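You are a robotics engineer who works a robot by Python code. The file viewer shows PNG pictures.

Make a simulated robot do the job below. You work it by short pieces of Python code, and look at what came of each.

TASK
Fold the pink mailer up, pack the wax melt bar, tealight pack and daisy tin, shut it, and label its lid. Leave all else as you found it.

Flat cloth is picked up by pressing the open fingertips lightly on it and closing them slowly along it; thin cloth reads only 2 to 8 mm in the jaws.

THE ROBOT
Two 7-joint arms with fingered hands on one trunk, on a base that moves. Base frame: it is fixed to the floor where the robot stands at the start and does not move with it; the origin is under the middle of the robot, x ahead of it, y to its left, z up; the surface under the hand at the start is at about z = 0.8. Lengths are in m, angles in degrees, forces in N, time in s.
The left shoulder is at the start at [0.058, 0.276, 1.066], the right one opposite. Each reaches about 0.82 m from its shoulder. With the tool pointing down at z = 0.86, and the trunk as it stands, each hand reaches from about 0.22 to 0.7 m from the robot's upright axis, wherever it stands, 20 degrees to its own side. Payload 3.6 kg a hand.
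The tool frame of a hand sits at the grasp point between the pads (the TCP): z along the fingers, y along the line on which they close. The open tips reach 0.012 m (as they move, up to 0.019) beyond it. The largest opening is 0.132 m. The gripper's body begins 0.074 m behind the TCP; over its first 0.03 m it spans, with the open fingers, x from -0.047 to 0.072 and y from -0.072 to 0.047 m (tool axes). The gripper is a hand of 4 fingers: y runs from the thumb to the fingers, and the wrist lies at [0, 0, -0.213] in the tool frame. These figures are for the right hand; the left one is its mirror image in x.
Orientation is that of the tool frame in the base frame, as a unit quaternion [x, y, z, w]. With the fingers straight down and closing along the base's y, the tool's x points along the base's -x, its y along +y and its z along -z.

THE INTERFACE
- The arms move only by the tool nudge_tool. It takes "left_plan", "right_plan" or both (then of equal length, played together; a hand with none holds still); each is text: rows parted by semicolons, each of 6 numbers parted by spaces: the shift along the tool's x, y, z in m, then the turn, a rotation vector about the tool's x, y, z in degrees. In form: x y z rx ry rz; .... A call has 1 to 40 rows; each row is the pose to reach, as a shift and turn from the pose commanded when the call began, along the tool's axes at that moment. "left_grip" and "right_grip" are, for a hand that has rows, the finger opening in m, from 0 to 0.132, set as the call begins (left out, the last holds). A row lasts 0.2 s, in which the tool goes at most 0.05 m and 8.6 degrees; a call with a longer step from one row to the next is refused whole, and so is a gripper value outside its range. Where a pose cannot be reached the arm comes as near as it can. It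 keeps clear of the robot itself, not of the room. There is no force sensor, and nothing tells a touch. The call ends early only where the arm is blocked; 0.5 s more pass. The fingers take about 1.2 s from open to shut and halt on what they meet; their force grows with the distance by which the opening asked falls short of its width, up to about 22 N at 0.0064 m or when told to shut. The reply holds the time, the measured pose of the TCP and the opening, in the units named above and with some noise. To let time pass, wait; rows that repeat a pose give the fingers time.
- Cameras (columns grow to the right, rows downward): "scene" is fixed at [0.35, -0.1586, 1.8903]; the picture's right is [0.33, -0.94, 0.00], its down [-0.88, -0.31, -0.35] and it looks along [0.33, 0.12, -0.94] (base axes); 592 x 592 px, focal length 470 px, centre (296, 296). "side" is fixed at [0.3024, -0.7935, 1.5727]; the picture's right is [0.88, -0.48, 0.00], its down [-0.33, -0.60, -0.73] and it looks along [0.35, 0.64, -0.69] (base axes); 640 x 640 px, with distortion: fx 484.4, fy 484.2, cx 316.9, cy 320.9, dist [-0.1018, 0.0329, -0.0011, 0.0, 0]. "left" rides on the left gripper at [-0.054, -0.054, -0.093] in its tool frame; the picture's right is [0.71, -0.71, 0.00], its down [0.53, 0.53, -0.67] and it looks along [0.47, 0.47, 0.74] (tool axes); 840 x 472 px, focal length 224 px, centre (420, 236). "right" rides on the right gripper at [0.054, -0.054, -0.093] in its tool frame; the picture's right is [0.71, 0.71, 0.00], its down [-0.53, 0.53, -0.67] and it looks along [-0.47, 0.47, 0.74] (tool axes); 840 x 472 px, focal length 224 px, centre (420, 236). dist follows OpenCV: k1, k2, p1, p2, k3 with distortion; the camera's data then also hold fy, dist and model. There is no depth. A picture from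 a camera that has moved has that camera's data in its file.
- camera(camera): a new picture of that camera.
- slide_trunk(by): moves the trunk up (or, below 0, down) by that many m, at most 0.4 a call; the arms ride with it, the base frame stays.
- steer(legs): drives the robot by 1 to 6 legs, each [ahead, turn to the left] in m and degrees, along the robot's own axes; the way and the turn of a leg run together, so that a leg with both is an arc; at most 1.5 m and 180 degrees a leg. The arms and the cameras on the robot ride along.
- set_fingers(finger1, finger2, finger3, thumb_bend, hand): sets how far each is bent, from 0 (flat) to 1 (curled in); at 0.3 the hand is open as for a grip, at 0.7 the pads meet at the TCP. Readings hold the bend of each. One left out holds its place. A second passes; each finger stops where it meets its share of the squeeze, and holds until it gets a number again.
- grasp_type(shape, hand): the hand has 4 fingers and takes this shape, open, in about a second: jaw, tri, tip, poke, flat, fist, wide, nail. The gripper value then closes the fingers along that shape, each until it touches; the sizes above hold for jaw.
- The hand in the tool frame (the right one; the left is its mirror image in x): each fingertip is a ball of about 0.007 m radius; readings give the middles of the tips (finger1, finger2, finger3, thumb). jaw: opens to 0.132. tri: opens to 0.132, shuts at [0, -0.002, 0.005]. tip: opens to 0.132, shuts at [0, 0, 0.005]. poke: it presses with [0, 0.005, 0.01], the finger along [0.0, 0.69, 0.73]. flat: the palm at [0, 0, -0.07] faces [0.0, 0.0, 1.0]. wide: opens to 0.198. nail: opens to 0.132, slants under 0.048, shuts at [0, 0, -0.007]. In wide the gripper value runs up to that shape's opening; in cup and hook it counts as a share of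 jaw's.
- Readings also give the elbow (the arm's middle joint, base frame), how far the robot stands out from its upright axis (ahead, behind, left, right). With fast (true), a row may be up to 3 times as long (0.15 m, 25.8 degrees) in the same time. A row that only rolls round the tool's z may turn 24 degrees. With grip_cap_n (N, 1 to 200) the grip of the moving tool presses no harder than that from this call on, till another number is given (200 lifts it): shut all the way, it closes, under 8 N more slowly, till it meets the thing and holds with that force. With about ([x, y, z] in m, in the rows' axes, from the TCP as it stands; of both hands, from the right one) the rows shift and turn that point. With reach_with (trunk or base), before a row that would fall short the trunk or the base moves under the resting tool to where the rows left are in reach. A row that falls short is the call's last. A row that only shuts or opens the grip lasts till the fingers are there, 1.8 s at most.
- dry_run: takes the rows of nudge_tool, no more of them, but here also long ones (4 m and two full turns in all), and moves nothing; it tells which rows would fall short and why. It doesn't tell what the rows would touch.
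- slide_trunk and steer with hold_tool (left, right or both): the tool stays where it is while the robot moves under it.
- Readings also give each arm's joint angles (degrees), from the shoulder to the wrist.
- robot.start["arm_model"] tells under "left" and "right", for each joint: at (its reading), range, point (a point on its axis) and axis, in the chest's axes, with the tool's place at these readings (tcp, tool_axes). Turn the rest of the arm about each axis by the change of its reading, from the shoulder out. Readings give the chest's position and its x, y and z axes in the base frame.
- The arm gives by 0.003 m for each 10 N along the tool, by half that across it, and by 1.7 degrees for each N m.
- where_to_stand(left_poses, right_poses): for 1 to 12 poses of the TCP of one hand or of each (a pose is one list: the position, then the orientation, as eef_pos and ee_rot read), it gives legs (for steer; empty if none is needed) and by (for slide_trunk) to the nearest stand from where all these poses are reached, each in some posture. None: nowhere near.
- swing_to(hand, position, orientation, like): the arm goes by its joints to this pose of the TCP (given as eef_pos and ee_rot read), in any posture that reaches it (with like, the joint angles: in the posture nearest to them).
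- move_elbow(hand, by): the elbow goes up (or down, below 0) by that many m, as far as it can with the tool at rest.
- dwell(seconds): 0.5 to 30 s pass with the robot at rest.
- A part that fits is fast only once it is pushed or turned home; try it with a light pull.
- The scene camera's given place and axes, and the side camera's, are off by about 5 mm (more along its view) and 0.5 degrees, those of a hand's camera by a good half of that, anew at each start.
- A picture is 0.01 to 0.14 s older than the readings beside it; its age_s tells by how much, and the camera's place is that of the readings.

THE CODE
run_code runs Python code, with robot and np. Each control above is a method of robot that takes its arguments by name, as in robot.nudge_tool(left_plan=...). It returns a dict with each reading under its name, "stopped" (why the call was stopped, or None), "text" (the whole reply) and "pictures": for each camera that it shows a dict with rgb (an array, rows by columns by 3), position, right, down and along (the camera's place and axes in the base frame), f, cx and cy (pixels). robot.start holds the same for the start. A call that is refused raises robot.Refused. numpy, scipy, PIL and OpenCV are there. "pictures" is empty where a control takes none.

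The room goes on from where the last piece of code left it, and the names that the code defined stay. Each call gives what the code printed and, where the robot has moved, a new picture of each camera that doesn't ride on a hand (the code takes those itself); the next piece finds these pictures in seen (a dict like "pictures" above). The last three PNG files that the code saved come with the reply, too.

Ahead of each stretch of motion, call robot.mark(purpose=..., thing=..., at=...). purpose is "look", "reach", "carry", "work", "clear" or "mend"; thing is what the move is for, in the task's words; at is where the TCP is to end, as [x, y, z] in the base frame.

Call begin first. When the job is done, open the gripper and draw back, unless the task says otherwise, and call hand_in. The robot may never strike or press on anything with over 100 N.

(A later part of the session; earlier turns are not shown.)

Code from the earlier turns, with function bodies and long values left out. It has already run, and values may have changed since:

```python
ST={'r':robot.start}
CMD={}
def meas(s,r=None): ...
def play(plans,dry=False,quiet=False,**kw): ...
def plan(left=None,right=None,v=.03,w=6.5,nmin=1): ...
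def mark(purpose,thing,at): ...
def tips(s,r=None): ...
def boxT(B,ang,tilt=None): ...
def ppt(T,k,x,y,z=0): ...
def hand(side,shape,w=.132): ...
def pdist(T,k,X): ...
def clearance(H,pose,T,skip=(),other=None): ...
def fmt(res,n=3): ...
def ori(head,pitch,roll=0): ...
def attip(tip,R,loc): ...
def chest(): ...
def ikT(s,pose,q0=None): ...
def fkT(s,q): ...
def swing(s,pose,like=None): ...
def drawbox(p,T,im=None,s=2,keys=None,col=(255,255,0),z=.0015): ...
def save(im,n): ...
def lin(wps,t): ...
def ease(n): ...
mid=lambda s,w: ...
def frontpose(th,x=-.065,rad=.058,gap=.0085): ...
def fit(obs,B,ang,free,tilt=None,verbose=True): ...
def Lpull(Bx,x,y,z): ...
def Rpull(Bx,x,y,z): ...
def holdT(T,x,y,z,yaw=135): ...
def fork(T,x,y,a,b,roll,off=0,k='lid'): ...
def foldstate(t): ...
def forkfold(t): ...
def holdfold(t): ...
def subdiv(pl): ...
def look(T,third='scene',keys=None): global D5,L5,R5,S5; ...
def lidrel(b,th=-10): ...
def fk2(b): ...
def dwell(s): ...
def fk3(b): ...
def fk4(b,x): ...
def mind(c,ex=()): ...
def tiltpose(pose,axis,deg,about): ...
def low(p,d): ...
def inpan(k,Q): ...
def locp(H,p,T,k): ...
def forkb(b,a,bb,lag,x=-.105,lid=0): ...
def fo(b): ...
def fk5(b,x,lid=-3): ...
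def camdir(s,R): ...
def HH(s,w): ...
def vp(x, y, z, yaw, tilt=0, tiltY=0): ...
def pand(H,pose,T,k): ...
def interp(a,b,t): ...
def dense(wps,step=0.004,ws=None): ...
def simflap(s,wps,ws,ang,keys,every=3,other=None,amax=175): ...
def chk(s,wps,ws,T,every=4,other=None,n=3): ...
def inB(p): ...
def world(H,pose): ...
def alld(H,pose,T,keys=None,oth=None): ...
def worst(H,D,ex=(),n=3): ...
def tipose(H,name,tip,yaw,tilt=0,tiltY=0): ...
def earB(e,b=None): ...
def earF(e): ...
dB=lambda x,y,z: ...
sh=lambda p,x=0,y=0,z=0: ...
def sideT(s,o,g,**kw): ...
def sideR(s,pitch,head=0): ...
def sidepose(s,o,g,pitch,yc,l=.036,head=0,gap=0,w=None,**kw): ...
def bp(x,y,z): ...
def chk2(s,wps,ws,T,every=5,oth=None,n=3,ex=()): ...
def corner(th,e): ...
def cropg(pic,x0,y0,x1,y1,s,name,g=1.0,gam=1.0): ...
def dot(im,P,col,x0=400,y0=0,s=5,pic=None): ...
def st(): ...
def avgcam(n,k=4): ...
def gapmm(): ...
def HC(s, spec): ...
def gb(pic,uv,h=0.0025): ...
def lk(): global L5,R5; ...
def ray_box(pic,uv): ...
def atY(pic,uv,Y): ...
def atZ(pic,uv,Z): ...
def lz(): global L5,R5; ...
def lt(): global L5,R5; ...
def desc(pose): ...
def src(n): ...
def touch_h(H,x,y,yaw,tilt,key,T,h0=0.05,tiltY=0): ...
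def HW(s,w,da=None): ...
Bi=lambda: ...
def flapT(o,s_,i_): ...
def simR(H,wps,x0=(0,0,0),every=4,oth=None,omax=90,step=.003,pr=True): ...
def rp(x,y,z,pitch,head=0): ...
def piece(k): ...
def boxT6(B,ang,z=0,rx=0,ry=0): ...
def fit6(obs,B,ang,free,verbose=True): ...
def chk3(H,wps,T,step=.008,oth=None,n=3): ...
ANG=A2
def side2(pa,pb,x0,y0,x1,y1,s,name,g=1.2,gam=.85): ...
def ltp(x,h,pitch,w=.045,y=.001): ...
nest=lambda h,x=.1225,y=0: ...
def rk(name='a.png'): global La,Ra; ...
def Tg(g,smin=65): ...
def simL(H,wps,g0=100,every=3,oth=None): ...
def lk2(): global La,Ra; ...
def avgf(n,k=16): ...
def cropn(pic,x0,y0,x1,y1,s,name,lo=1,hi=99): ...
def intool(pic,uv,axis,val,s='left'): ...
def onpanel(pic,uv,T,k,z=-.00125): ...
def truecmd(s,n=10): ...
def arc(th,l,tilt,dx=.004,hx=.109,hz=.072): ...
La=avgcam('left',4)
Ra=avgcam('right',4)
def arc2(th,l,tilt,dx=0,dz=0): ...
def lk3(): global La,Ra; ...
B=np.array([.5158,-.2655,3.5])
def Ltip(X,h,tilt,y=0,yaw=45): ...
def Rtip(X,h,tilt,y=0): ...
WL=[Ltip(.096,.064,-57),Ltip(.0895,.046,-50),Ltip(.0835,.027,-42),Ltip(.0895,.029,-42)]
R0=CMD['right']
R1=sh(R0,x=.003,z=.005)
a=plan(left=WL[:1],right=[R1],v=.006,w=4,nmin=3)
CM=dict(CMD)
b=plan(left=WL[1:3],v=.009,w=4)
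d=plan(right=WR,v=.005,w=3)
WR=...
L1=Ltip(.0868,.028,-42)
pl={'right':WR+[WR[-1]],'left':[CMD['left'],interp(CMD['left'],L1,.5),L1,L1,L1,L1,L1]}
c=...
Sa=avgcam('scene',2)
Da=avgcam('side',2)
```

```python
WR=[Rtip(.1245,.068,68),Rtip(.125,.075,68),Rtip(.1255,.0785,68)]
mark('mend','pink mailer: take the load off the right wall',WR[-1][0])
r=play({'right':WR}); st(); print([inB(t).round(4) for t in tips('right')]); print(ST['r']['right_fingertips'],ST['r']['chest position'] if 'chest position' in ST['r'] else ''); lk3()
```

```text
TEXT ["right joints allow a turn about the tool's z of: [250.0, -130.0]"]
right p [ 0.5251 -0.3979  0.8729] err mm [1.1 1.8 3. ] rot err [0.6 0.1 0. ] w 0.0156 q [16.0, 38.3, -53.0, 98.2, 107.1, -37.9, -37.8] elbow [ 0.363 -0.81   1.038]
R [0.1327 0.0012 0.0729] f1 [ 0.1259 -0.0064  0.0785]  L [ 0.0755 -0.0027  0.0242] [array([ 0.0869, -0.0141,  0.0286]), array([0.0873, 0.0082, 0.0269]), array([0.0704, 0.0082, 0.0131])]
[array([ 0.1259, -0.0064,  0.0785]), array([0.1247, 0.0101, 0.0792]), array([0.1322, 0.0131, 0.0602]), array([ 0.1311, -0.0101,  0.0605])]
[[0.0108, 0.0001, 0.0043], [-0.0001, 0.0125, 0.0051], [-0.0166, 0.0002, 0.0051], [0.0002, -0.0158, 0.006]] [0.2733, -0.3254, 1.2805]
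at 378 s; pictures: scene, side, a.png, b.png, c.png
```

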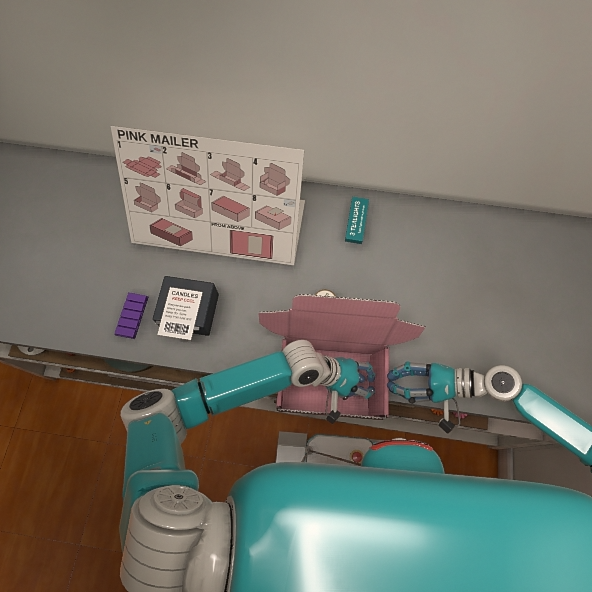

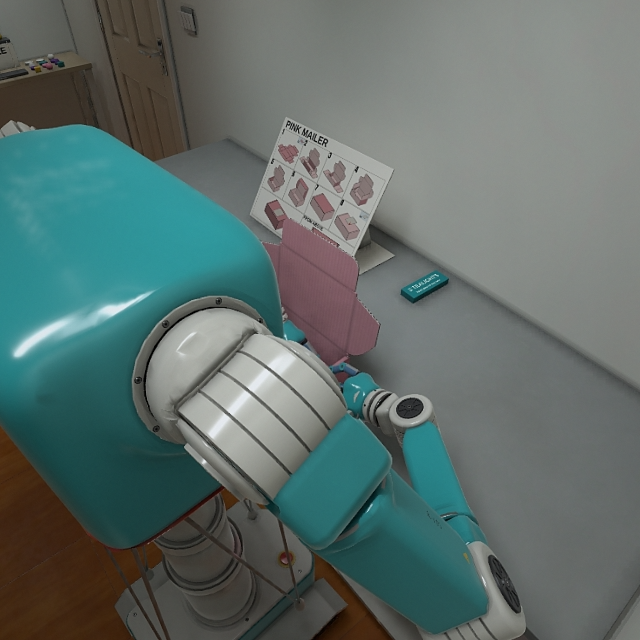

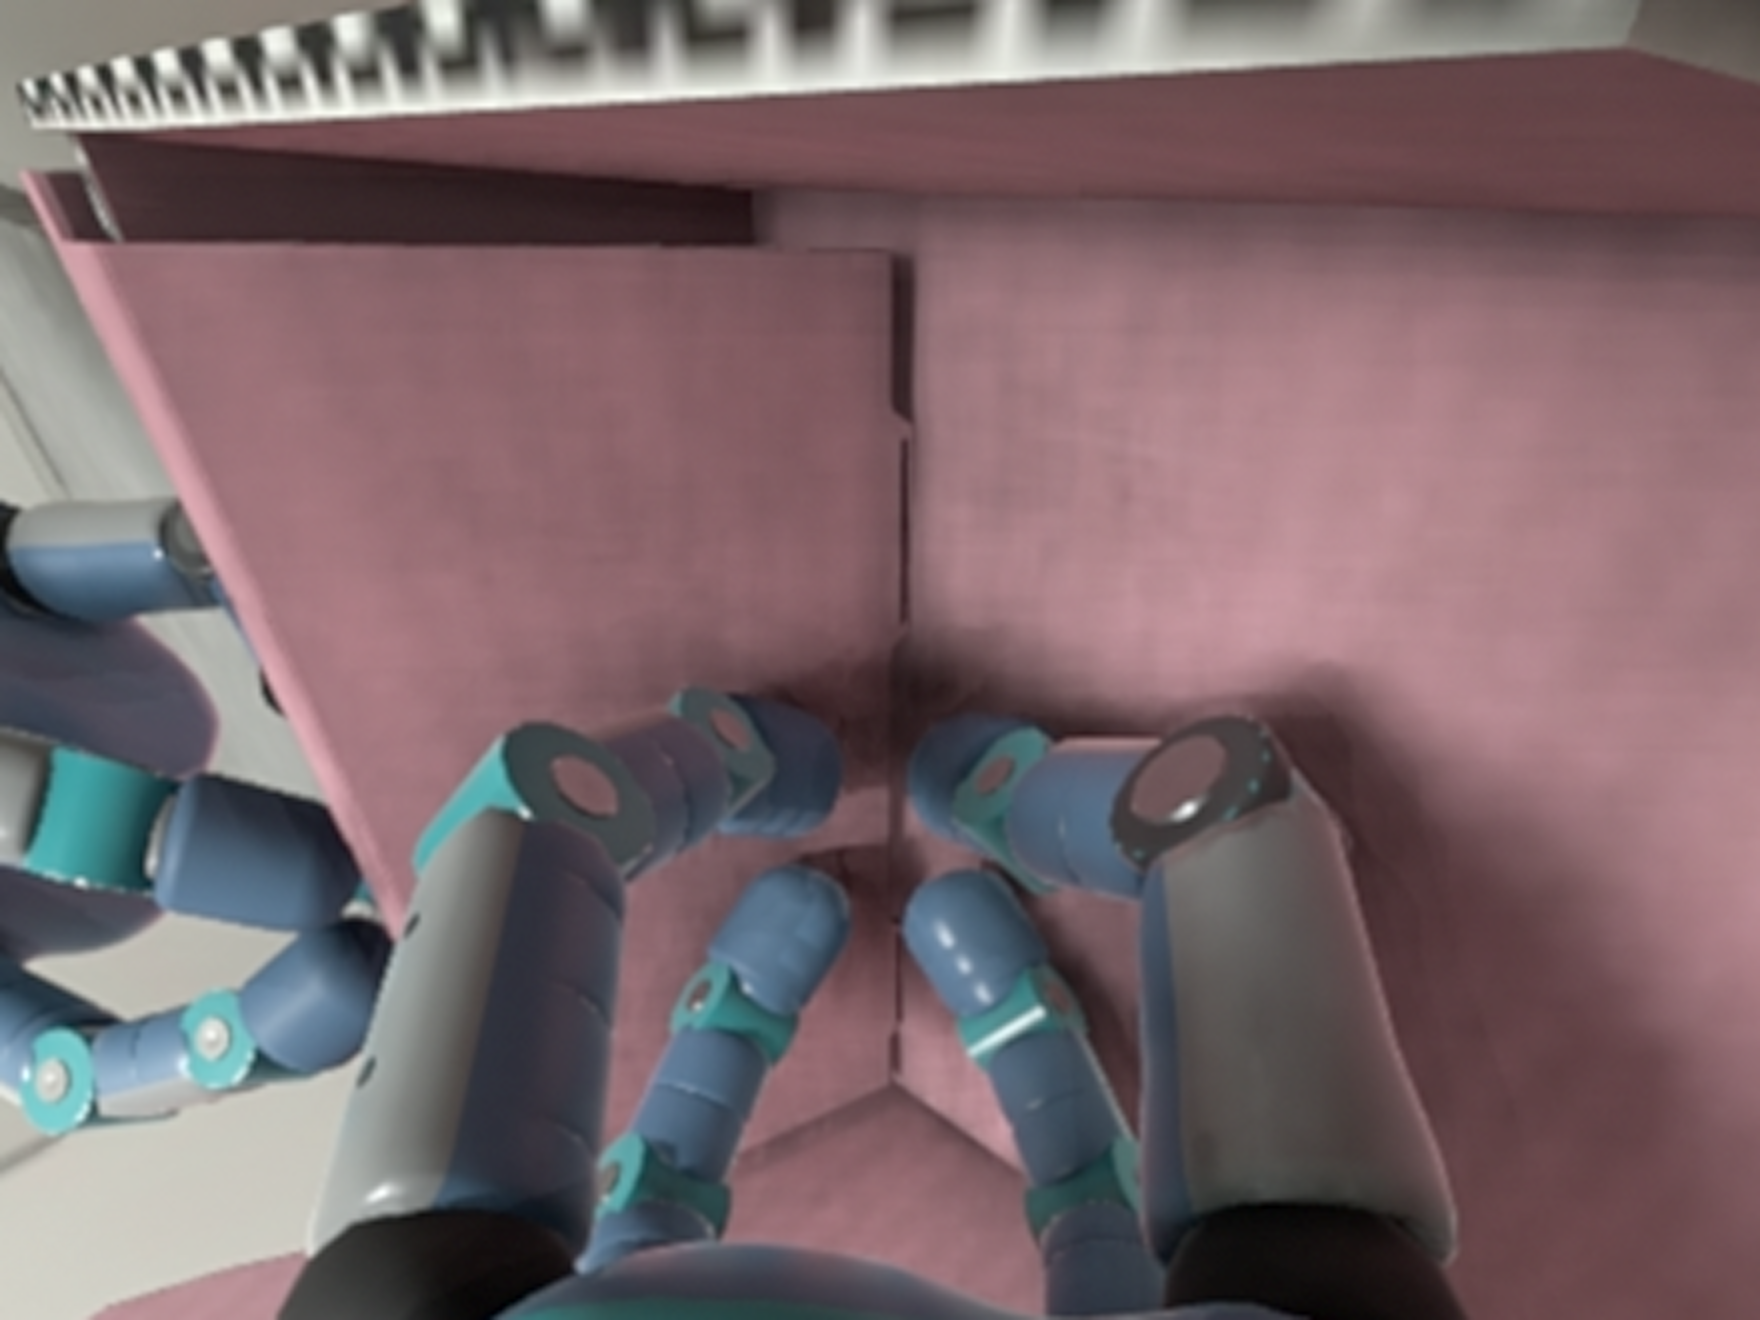

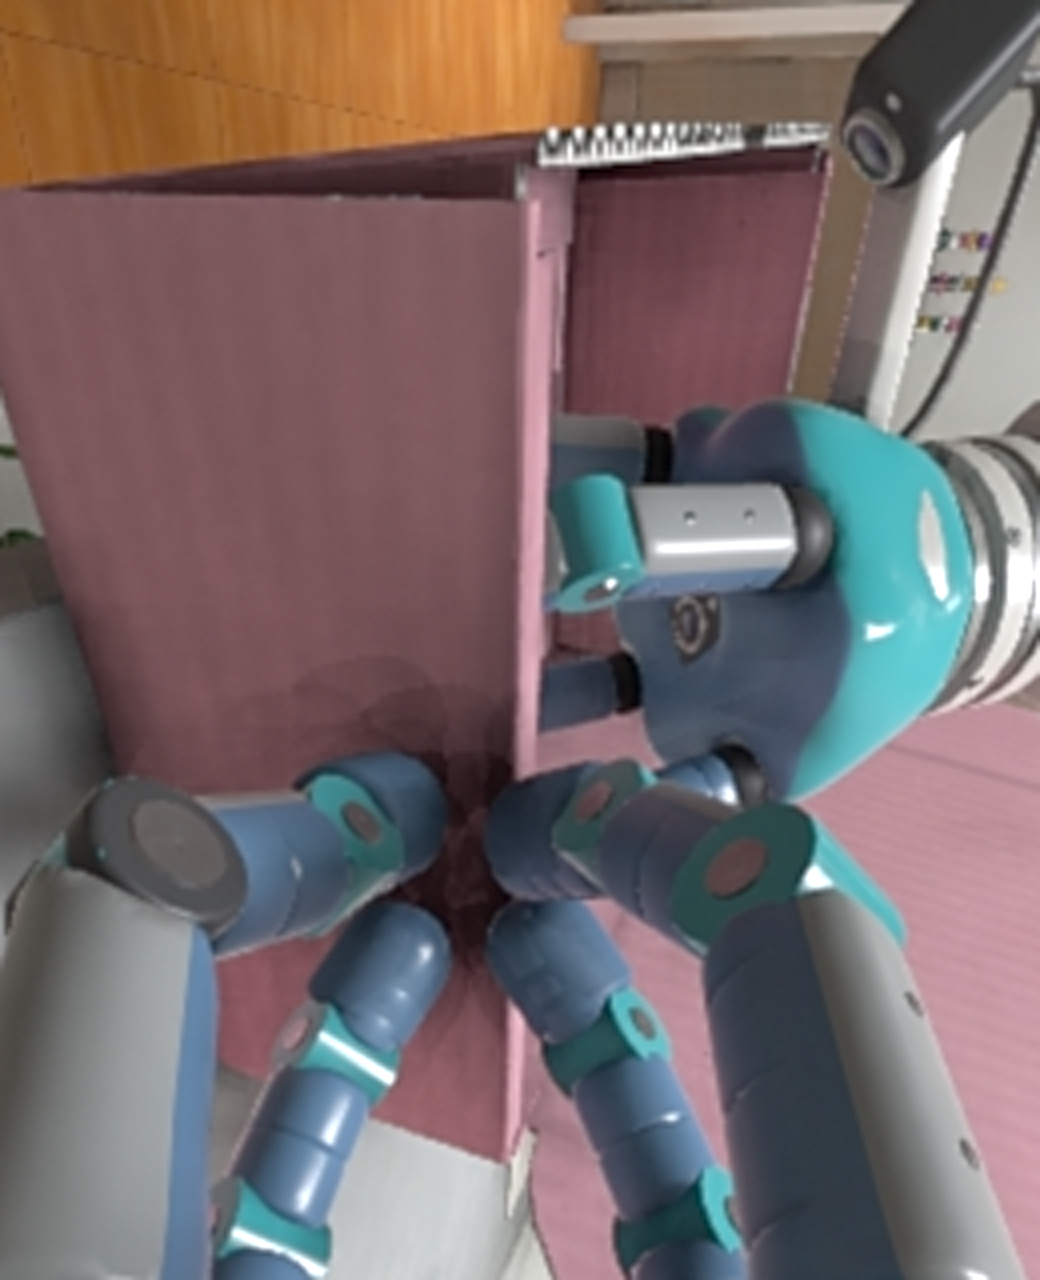

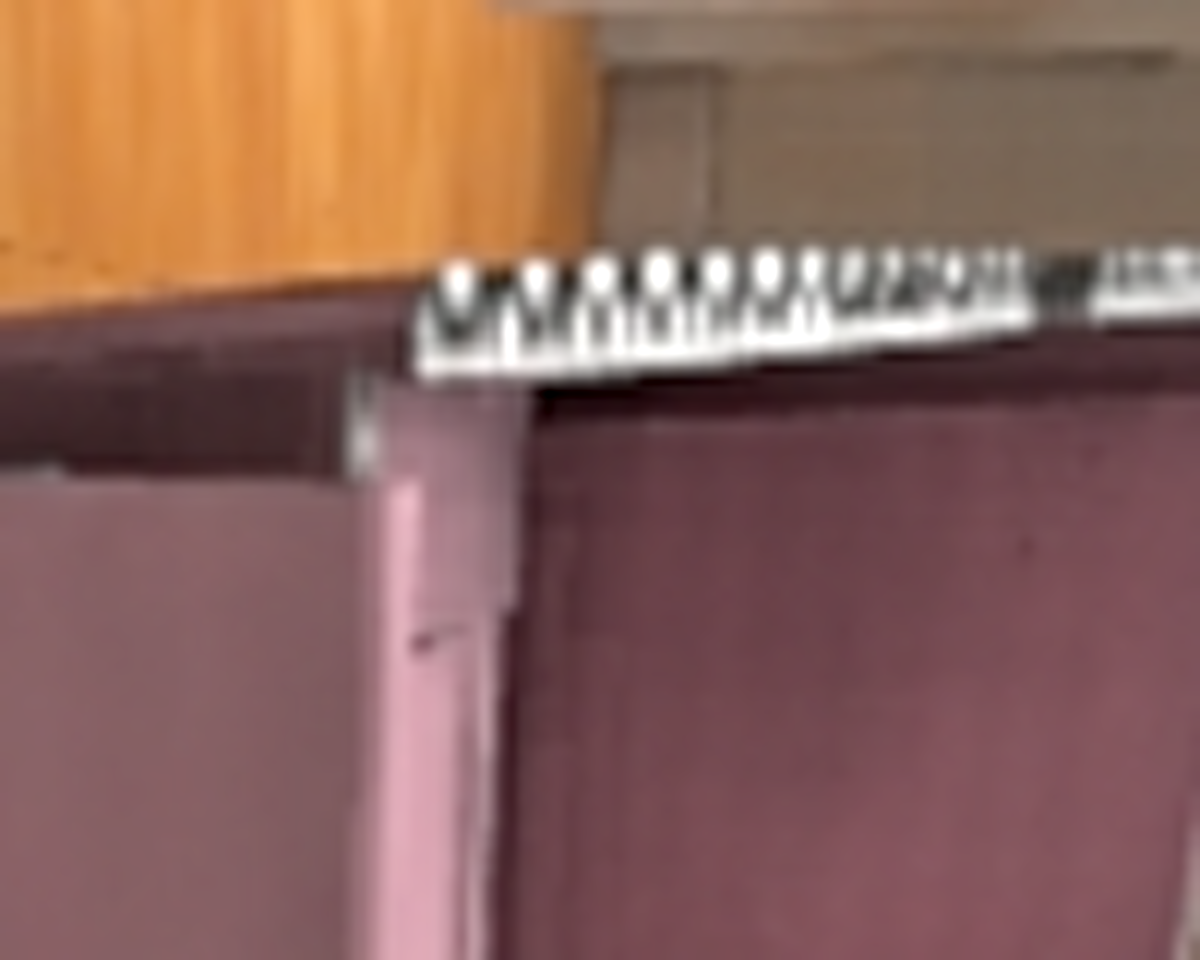

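```python
h=.00125
cropg(Ra,260,20,480,80,7,'b.png',1.3,.8)
def Lp(x,y): return (200+x/4,y/4)
oL_=[(La,'oR',(.186308,-.0739286,0),Lp(42,172)),(La,'sR',(.193245,-.0698655,-h),Lp(112,243)),(La,'iR',(.262615,-.067388,-h),Lp(892,252)),
     (La,'eFR',(.1124785,-.077298,h),Lp(752,190)),(La,'f',(.1124785,-.144686,h),Lp(32,126)),(La,'iR',(.262615,.067388,-h),Lp(892,1085),.5)]
A0=dict(ANG,sR=100,iR=64)
BL,AL,eL=fit6(oL_,B,A0,['u','v','h','z','ry','sR','iR','oR'])
oR_=[(Ra,'oR',(.186308,-.0739286,-h),(300+520/4,201/4)),(Ra,'oR',(.186308,.0739286,-h),(300+505/4,1162/4)),(Ra,'f',(.1124785,-.144686,h),(400+422/12,10+378/12)),(Ra,'f',(-.1124785,-.144686,h),(300+828/4,143/4),.5)]
BB,AB,eB=fit6(oL_+oR_,B,A0,['u','v','h','z','ry','rx','sR','iR','oR'])
for nm,(b_,a_,e_) in {'L':(BL,AL,eL),'both':(BB,AB,eB)}.items():
    T=boxT6(b_,a_,**e_); print(nm,'in B: s hinge',inB(ppt(T,'oR',.186308,0,0)).round(4),'o hinge',inB(ppt(T,'oR',.114956,0,0)).round(4),'i hinge',inB(ppt(T,'sR',.193245,0,0)).round(4),'foot',inB(ppt(T,'iR',.262615,0,0)).round(4))
```

```text
{'u': 514.5, 'v': -269.4, 'h': 4.1, 'z': 17.9, 'ry': 10.4, 'sR': 118.8, 'iR': 40.9, 'oR': 89.5} res [ 0.2  0.6  0.1  0.2  0.   0.2 -0.  -1.5  0.2  0.3 -0.1 -0. ]
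{'u': 515.3, 'v': -266.9, 'h': 3.9, 'z': 2.9, 'ry': 1.4, 'rx': 0.6, 'sR': 114.9, 'iR': 48.1, 'oR': 87.2} res [-0.6  0.7 -0.3  0.5  0.7  0.5  0.  -1.1  0.3 -0.1 -0.5 -0.7 -0.4  0.3  0.3 -0.  -0.2 -0.4  0.1 -0.3]
L in B: s hinge [ 0.1307 -0.0002  0.0688] o hinge [ 0.1172 -0.0003 -0.0013] i hinge [ 0.1241 -0.0003  0.0666] foot [ 0.0882 -0.0006  0.0072]
both in B: s hinge [ 0.1216 -0.0006  0.0726] o hinge [0.1164 0.0002 0.0015] i hinge [ 0.1151 -0.0006  0.0702] foot [ 0.09   -0.0001  0.0055]
at 378 s; pictures: b.png
```

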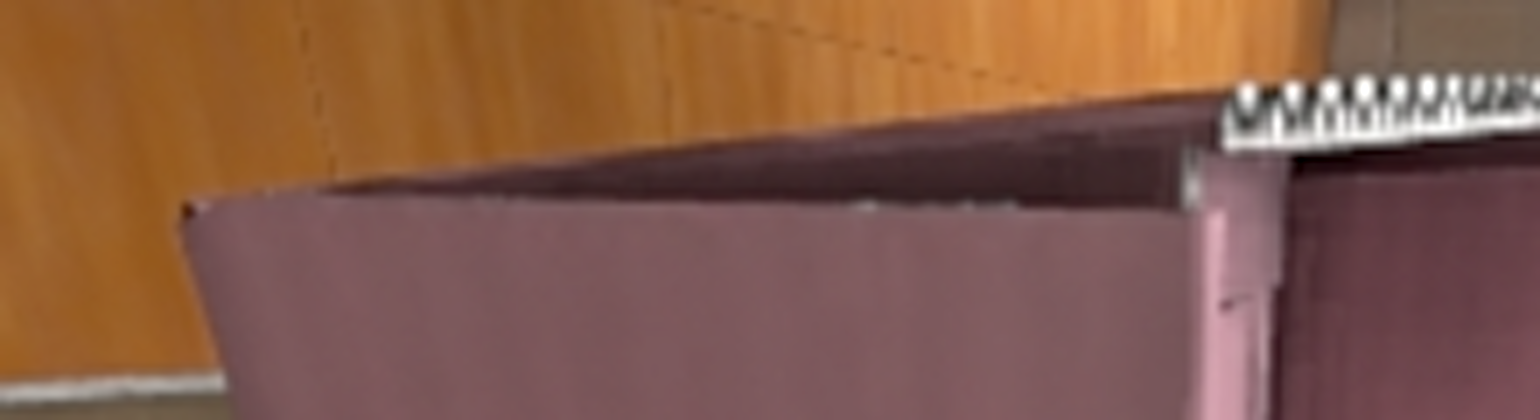

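```python
def RtipL(X,h,tilt,w=.024,y=0.001):
    r=w/2+.007; p,R=vp(0,0,0.03,135,tilt); off=R@np.array([-r/2,-r/2,.005]); return (bp(X,y,h)-off,R)
WR=[RtipL(.131,.0605,71),RtipL(.1285,.062,75),RtipL(.126,.0635,79),RtipL(.124,.064,82),RtipL(.1235,.064,82)]
print([inB(p[0]).round(4) for p in WR], inB(CMD['right'][0]))
print(ikT('right',WR[-1],np.array(ST['r']['right_joint angles'])))
mark('mend','pink mailer: back the outer right wall on its face',WR[-1][0])
r=play({'right':WR},right_grip=.024); st(); print([inB(t).round(4) for t in tips('right')]); print(ST['r']['left_fingertips'],ST['r']['right_fingertips']); lk3()
```

```text
[array([0.1314, 0.001 , 0.0748]), array([0.1299, 0.001 , 0.0763]), array([0.1283, 0.001 , 0.0776]), array([0.1271, 0.001 , 0.078 ]), array([0.1266, 0.001 , 0.078 ])] [ 0.1344 -0.      0.0699]
(array([  9.2988,  29.28  , -43.2522,  87.5073, 120.6265, -49.6593, -58.0078]), np.float64(0.009880637511464936), array([ 0.3301, -0.7779,  1.0072]))
TEXT ["right joints allow a turn about the tool's z of: [250.0, -120.0]"]
right p [ 0.5258 -0.3932  0.8769] err mm [ 1.3 -1.4 -1.1] rot err [-0.2 -0.  -0. ] w 0.0256 q [9.4, 30.0, -43.6, 88.0, 121.1, -49.2, -58.2] elbow [ 0.331 -0.779  1.008]
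R [0.1281 0.0022 0.0769] f1 [ 0.1218 -0.0104  0.089 ]  L [ 0.0741 -0.0003  0.0249] [array([ 0.0853, -0.011 ,  0.0287]), array([0.0842, 0.0104, 0.0295]), array([0.069 , 0.0106, 0.0138])]
[array([ 0.1218, -0.0104,  0.089 ]), array([0.1214, 0.0152, 0.0893]), array([0.1254, 0.0159, 0.0629]), array([ 0.1239, -0.0109,  0.0627])]
[[-0.0153, 0.0001, 0.0047], [0.0, 0.0151, 0.0034], [0.0156, -0.0002, 0.0048], [0.0001, -0.0156, 0.005]] [[0.018, 0.0002, 0.0045], [0.0002, 0.0185, 0.0049], [-0.0192, 0.0001, 0.0047], [-0.0002, -0.0188, 0.0062]]
at 380 s; pictures: scene, side, a.png, b.png, c.png
```

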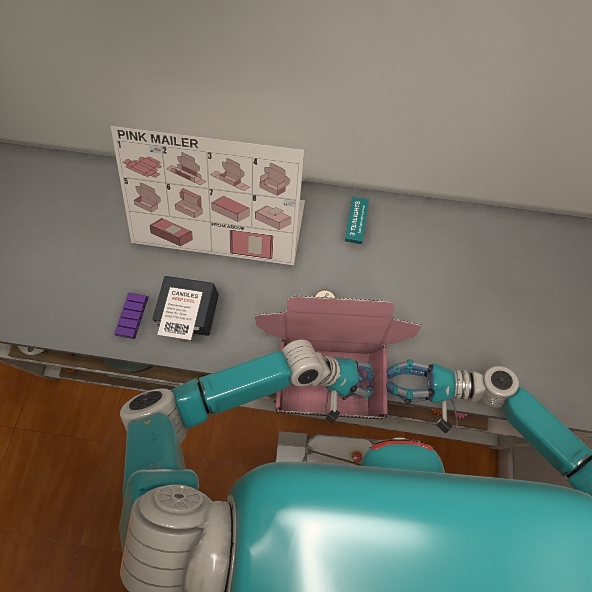

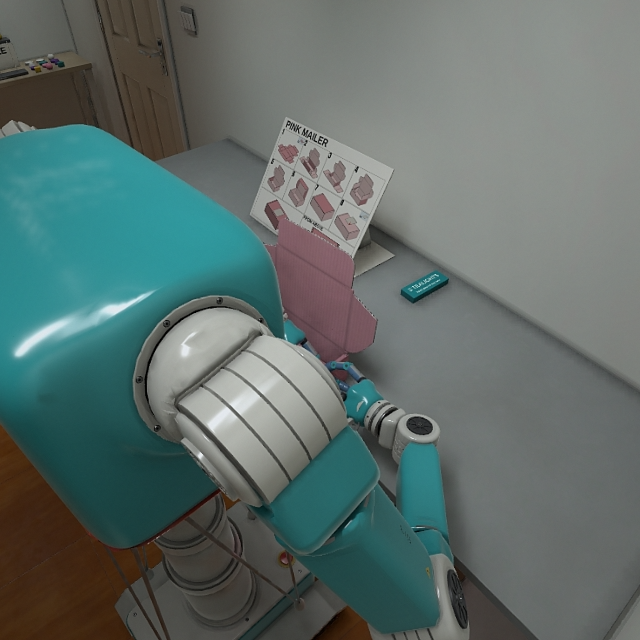

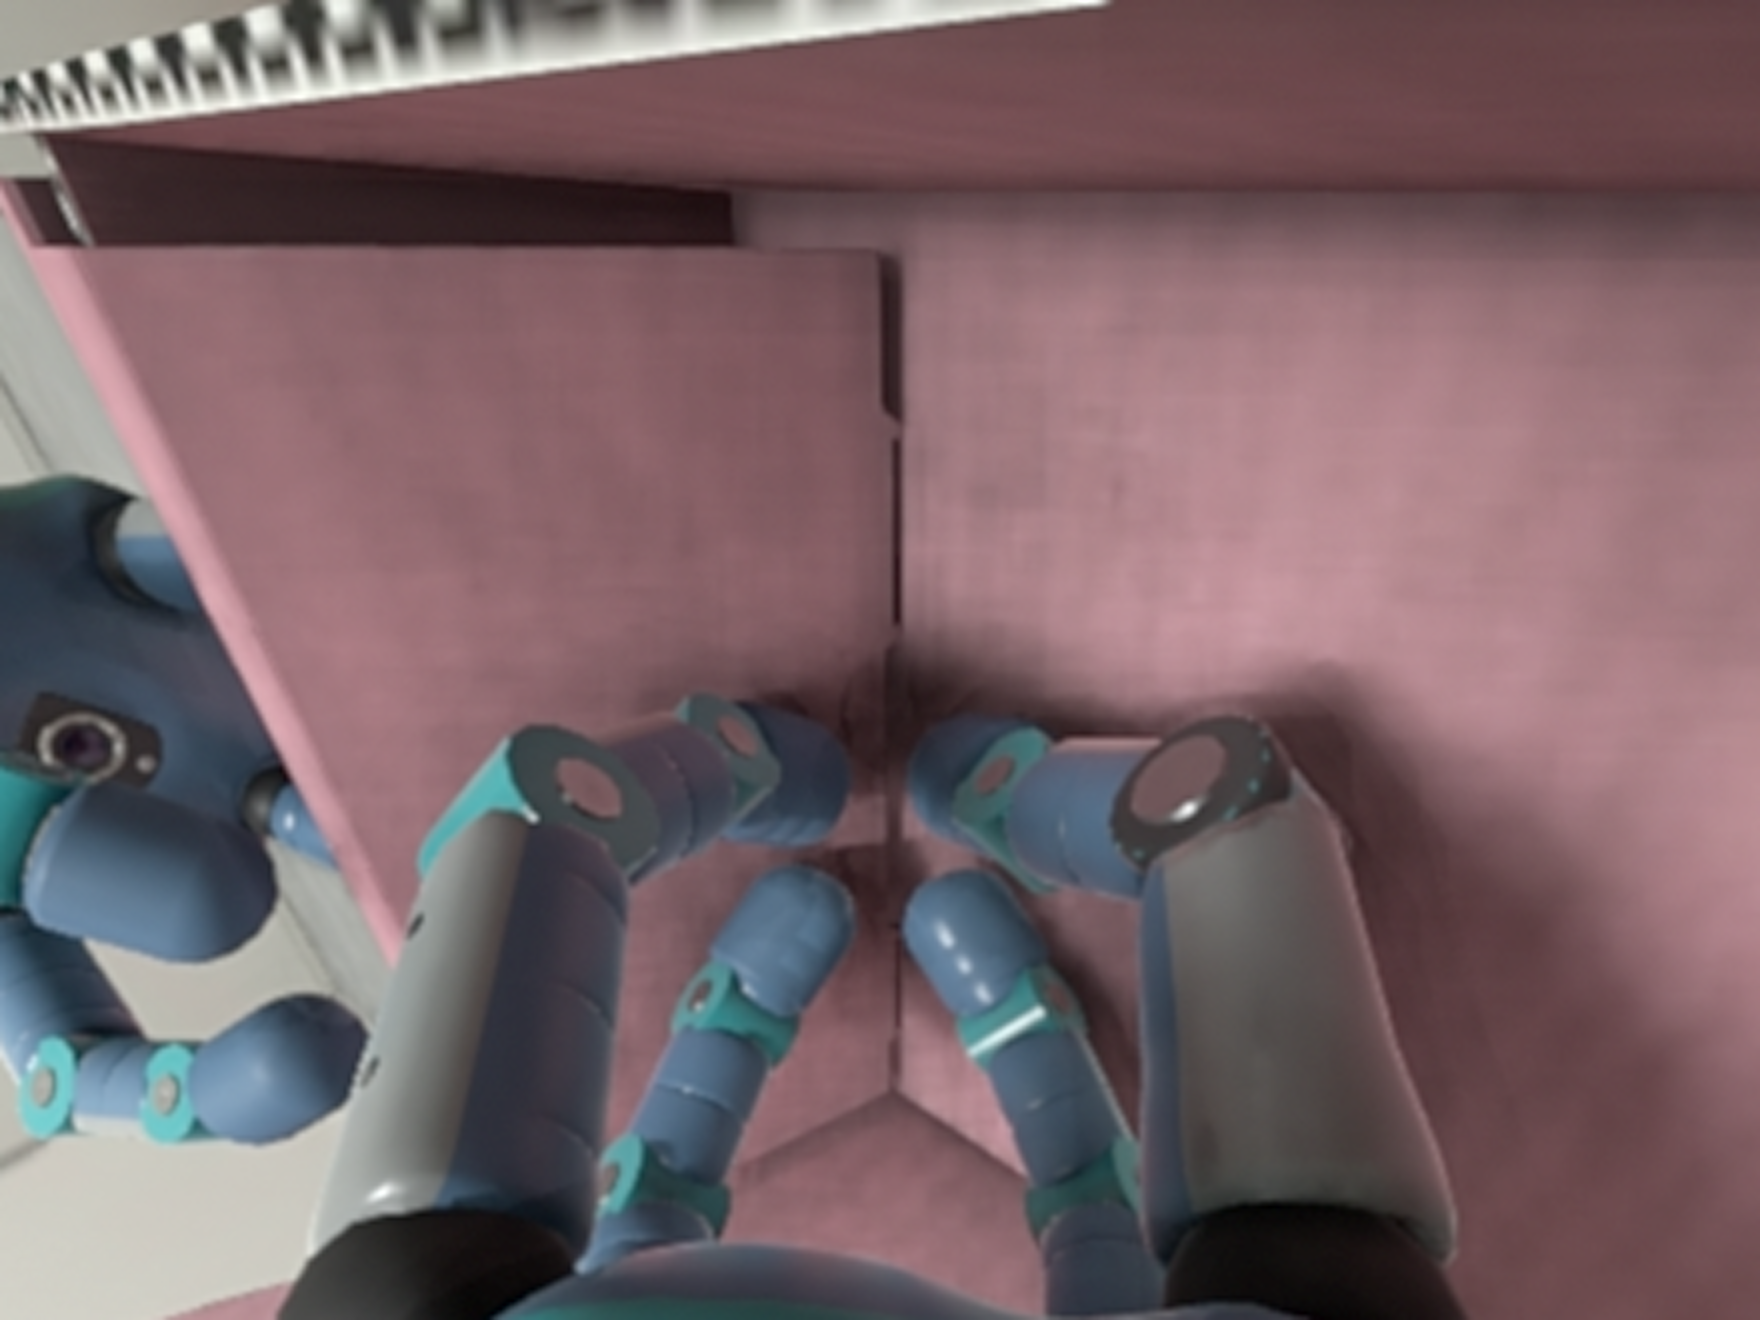

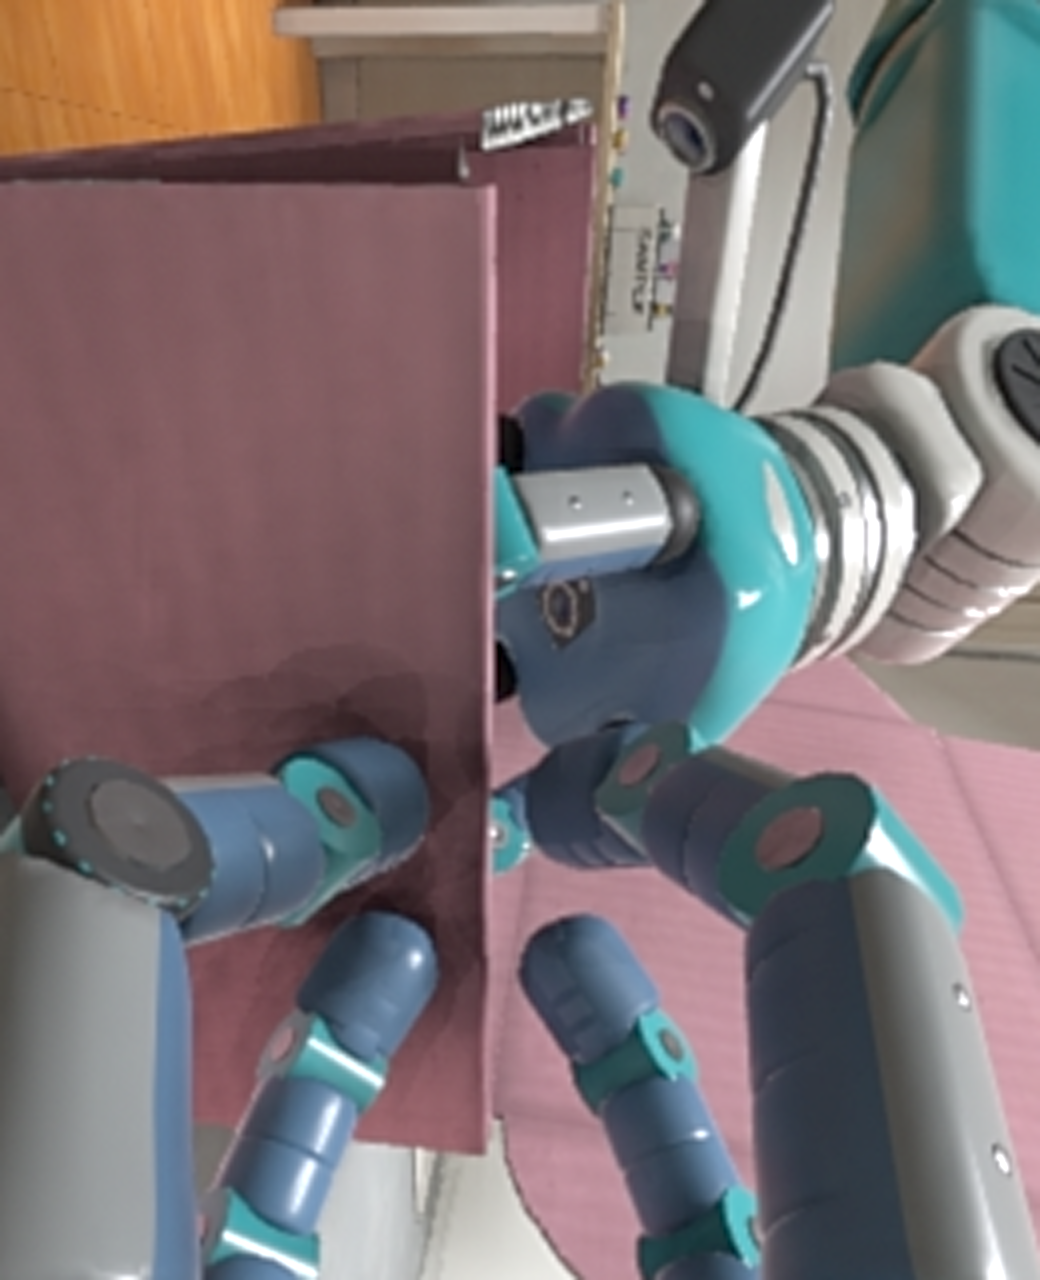

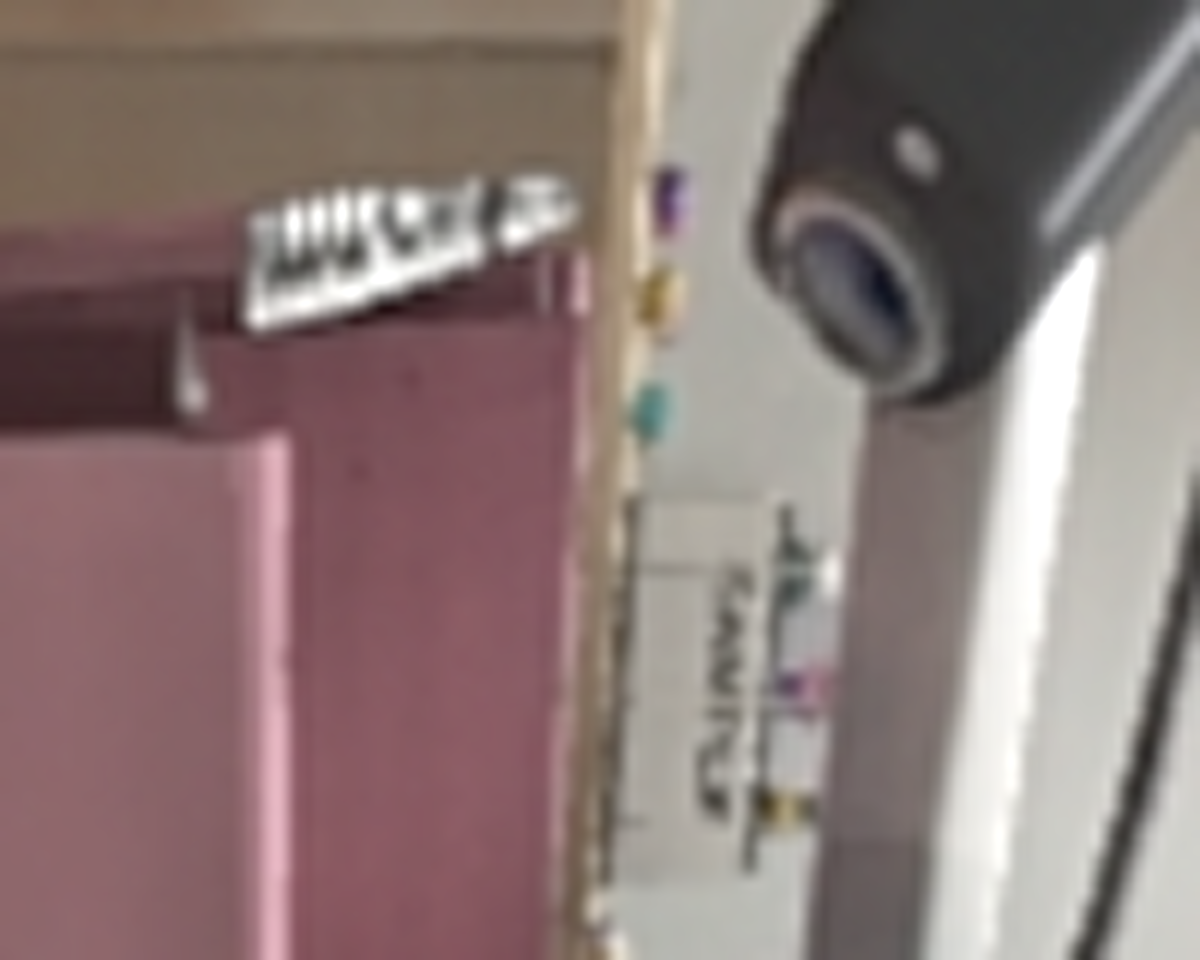

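```python
WL=[Ltip(.0925,.033,-43),Ltip(.099,.0395,-44),Ltip(.1005,.045,-45)]
WR=[RtipL(.1185,.0605,82),RtipL(.1135,.057,82),RtipL(.1135,.0565,82)]
mark('work','pink mailer: right inner wall, press out against the ears',WL[-1][0])
def both(WL,WR,n=3):
    pl={'left':[],'right':[]}; a,b=CMD['left'],CMD['right']
    for l,r_ in zip(WL,WR):
        for k in range(n): pl['left'].append(interp(a,l,(k+1)/n)); pl['right'].append(interp(b,r_,(k+1)/n))
        a,b=l,r_
    return pl
r=play(both(WL,WR,2)); st(); print([inB(t).round(4) for t in tips('right')]); print(ST['r']['left_fingertips'],ST['r']['right_fingertips']); lk3()
```

```text
TEXT ["left joints allow a turn about the tool's z of: [360.0, -200.0]", "right joints allow a turn about the tool's z of: [250.0, -120.0]"]
left p [ 0.5196 -0.3482  0.8373] err mm [-1.6  6.1 -3.2] rot err [ 0.6 -0.1  0.3] w 0.0186 q [25.4, 28.9, -61.0, 100.9, 59.4, -47.7, 9.7] elbow [0.356 0.04  1.029]
right p [ 0.5261 -0.387   0.8694] err mm [ 2.2 -5.1 -1.1] rot err [-0.3 -0.   0. ] w 0.0237 q [9.8, 28.5, -43.9, 86.3, 120.7, -49.3, -58.7] elbow [ 0.334 -0.771  1.006]
R [0.1219 0.0029 0.0694] f1 [ 0.1155 -0.0097  0.0815]  L [ 0.0828 -0.0012  0.0373] [array([ 0.0937, -0.0111,  0.0408]), array([0.0929, 0.0089, 0.0402]), array([0.0781, 0.0097, 0.0261])]
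[array([ 0.1155, -0.0097,  0.0815]), array([0.1151, 0.0158, 0.0818]), array([0.1198, 0.0159, 0.0564]), array([ 0.1204, -0.0096,  0.0569])]
[[-0.0142, 0.0002, 0.0051], [0.0006, 0.0137, 0.0051], [0.0156, -0.0002, 0.0048], [0.0001, -0.0156, 0.005]] [[0.018, 0.0002, 0.0045], [0.0002, 0.0185, 0.0049], [-0.0181, 0.0003, 0.0039], [0.0002, -0.0174, 0.0033]]
at 381 s; pictures: scene, side, a.png, b.png, c.png
```

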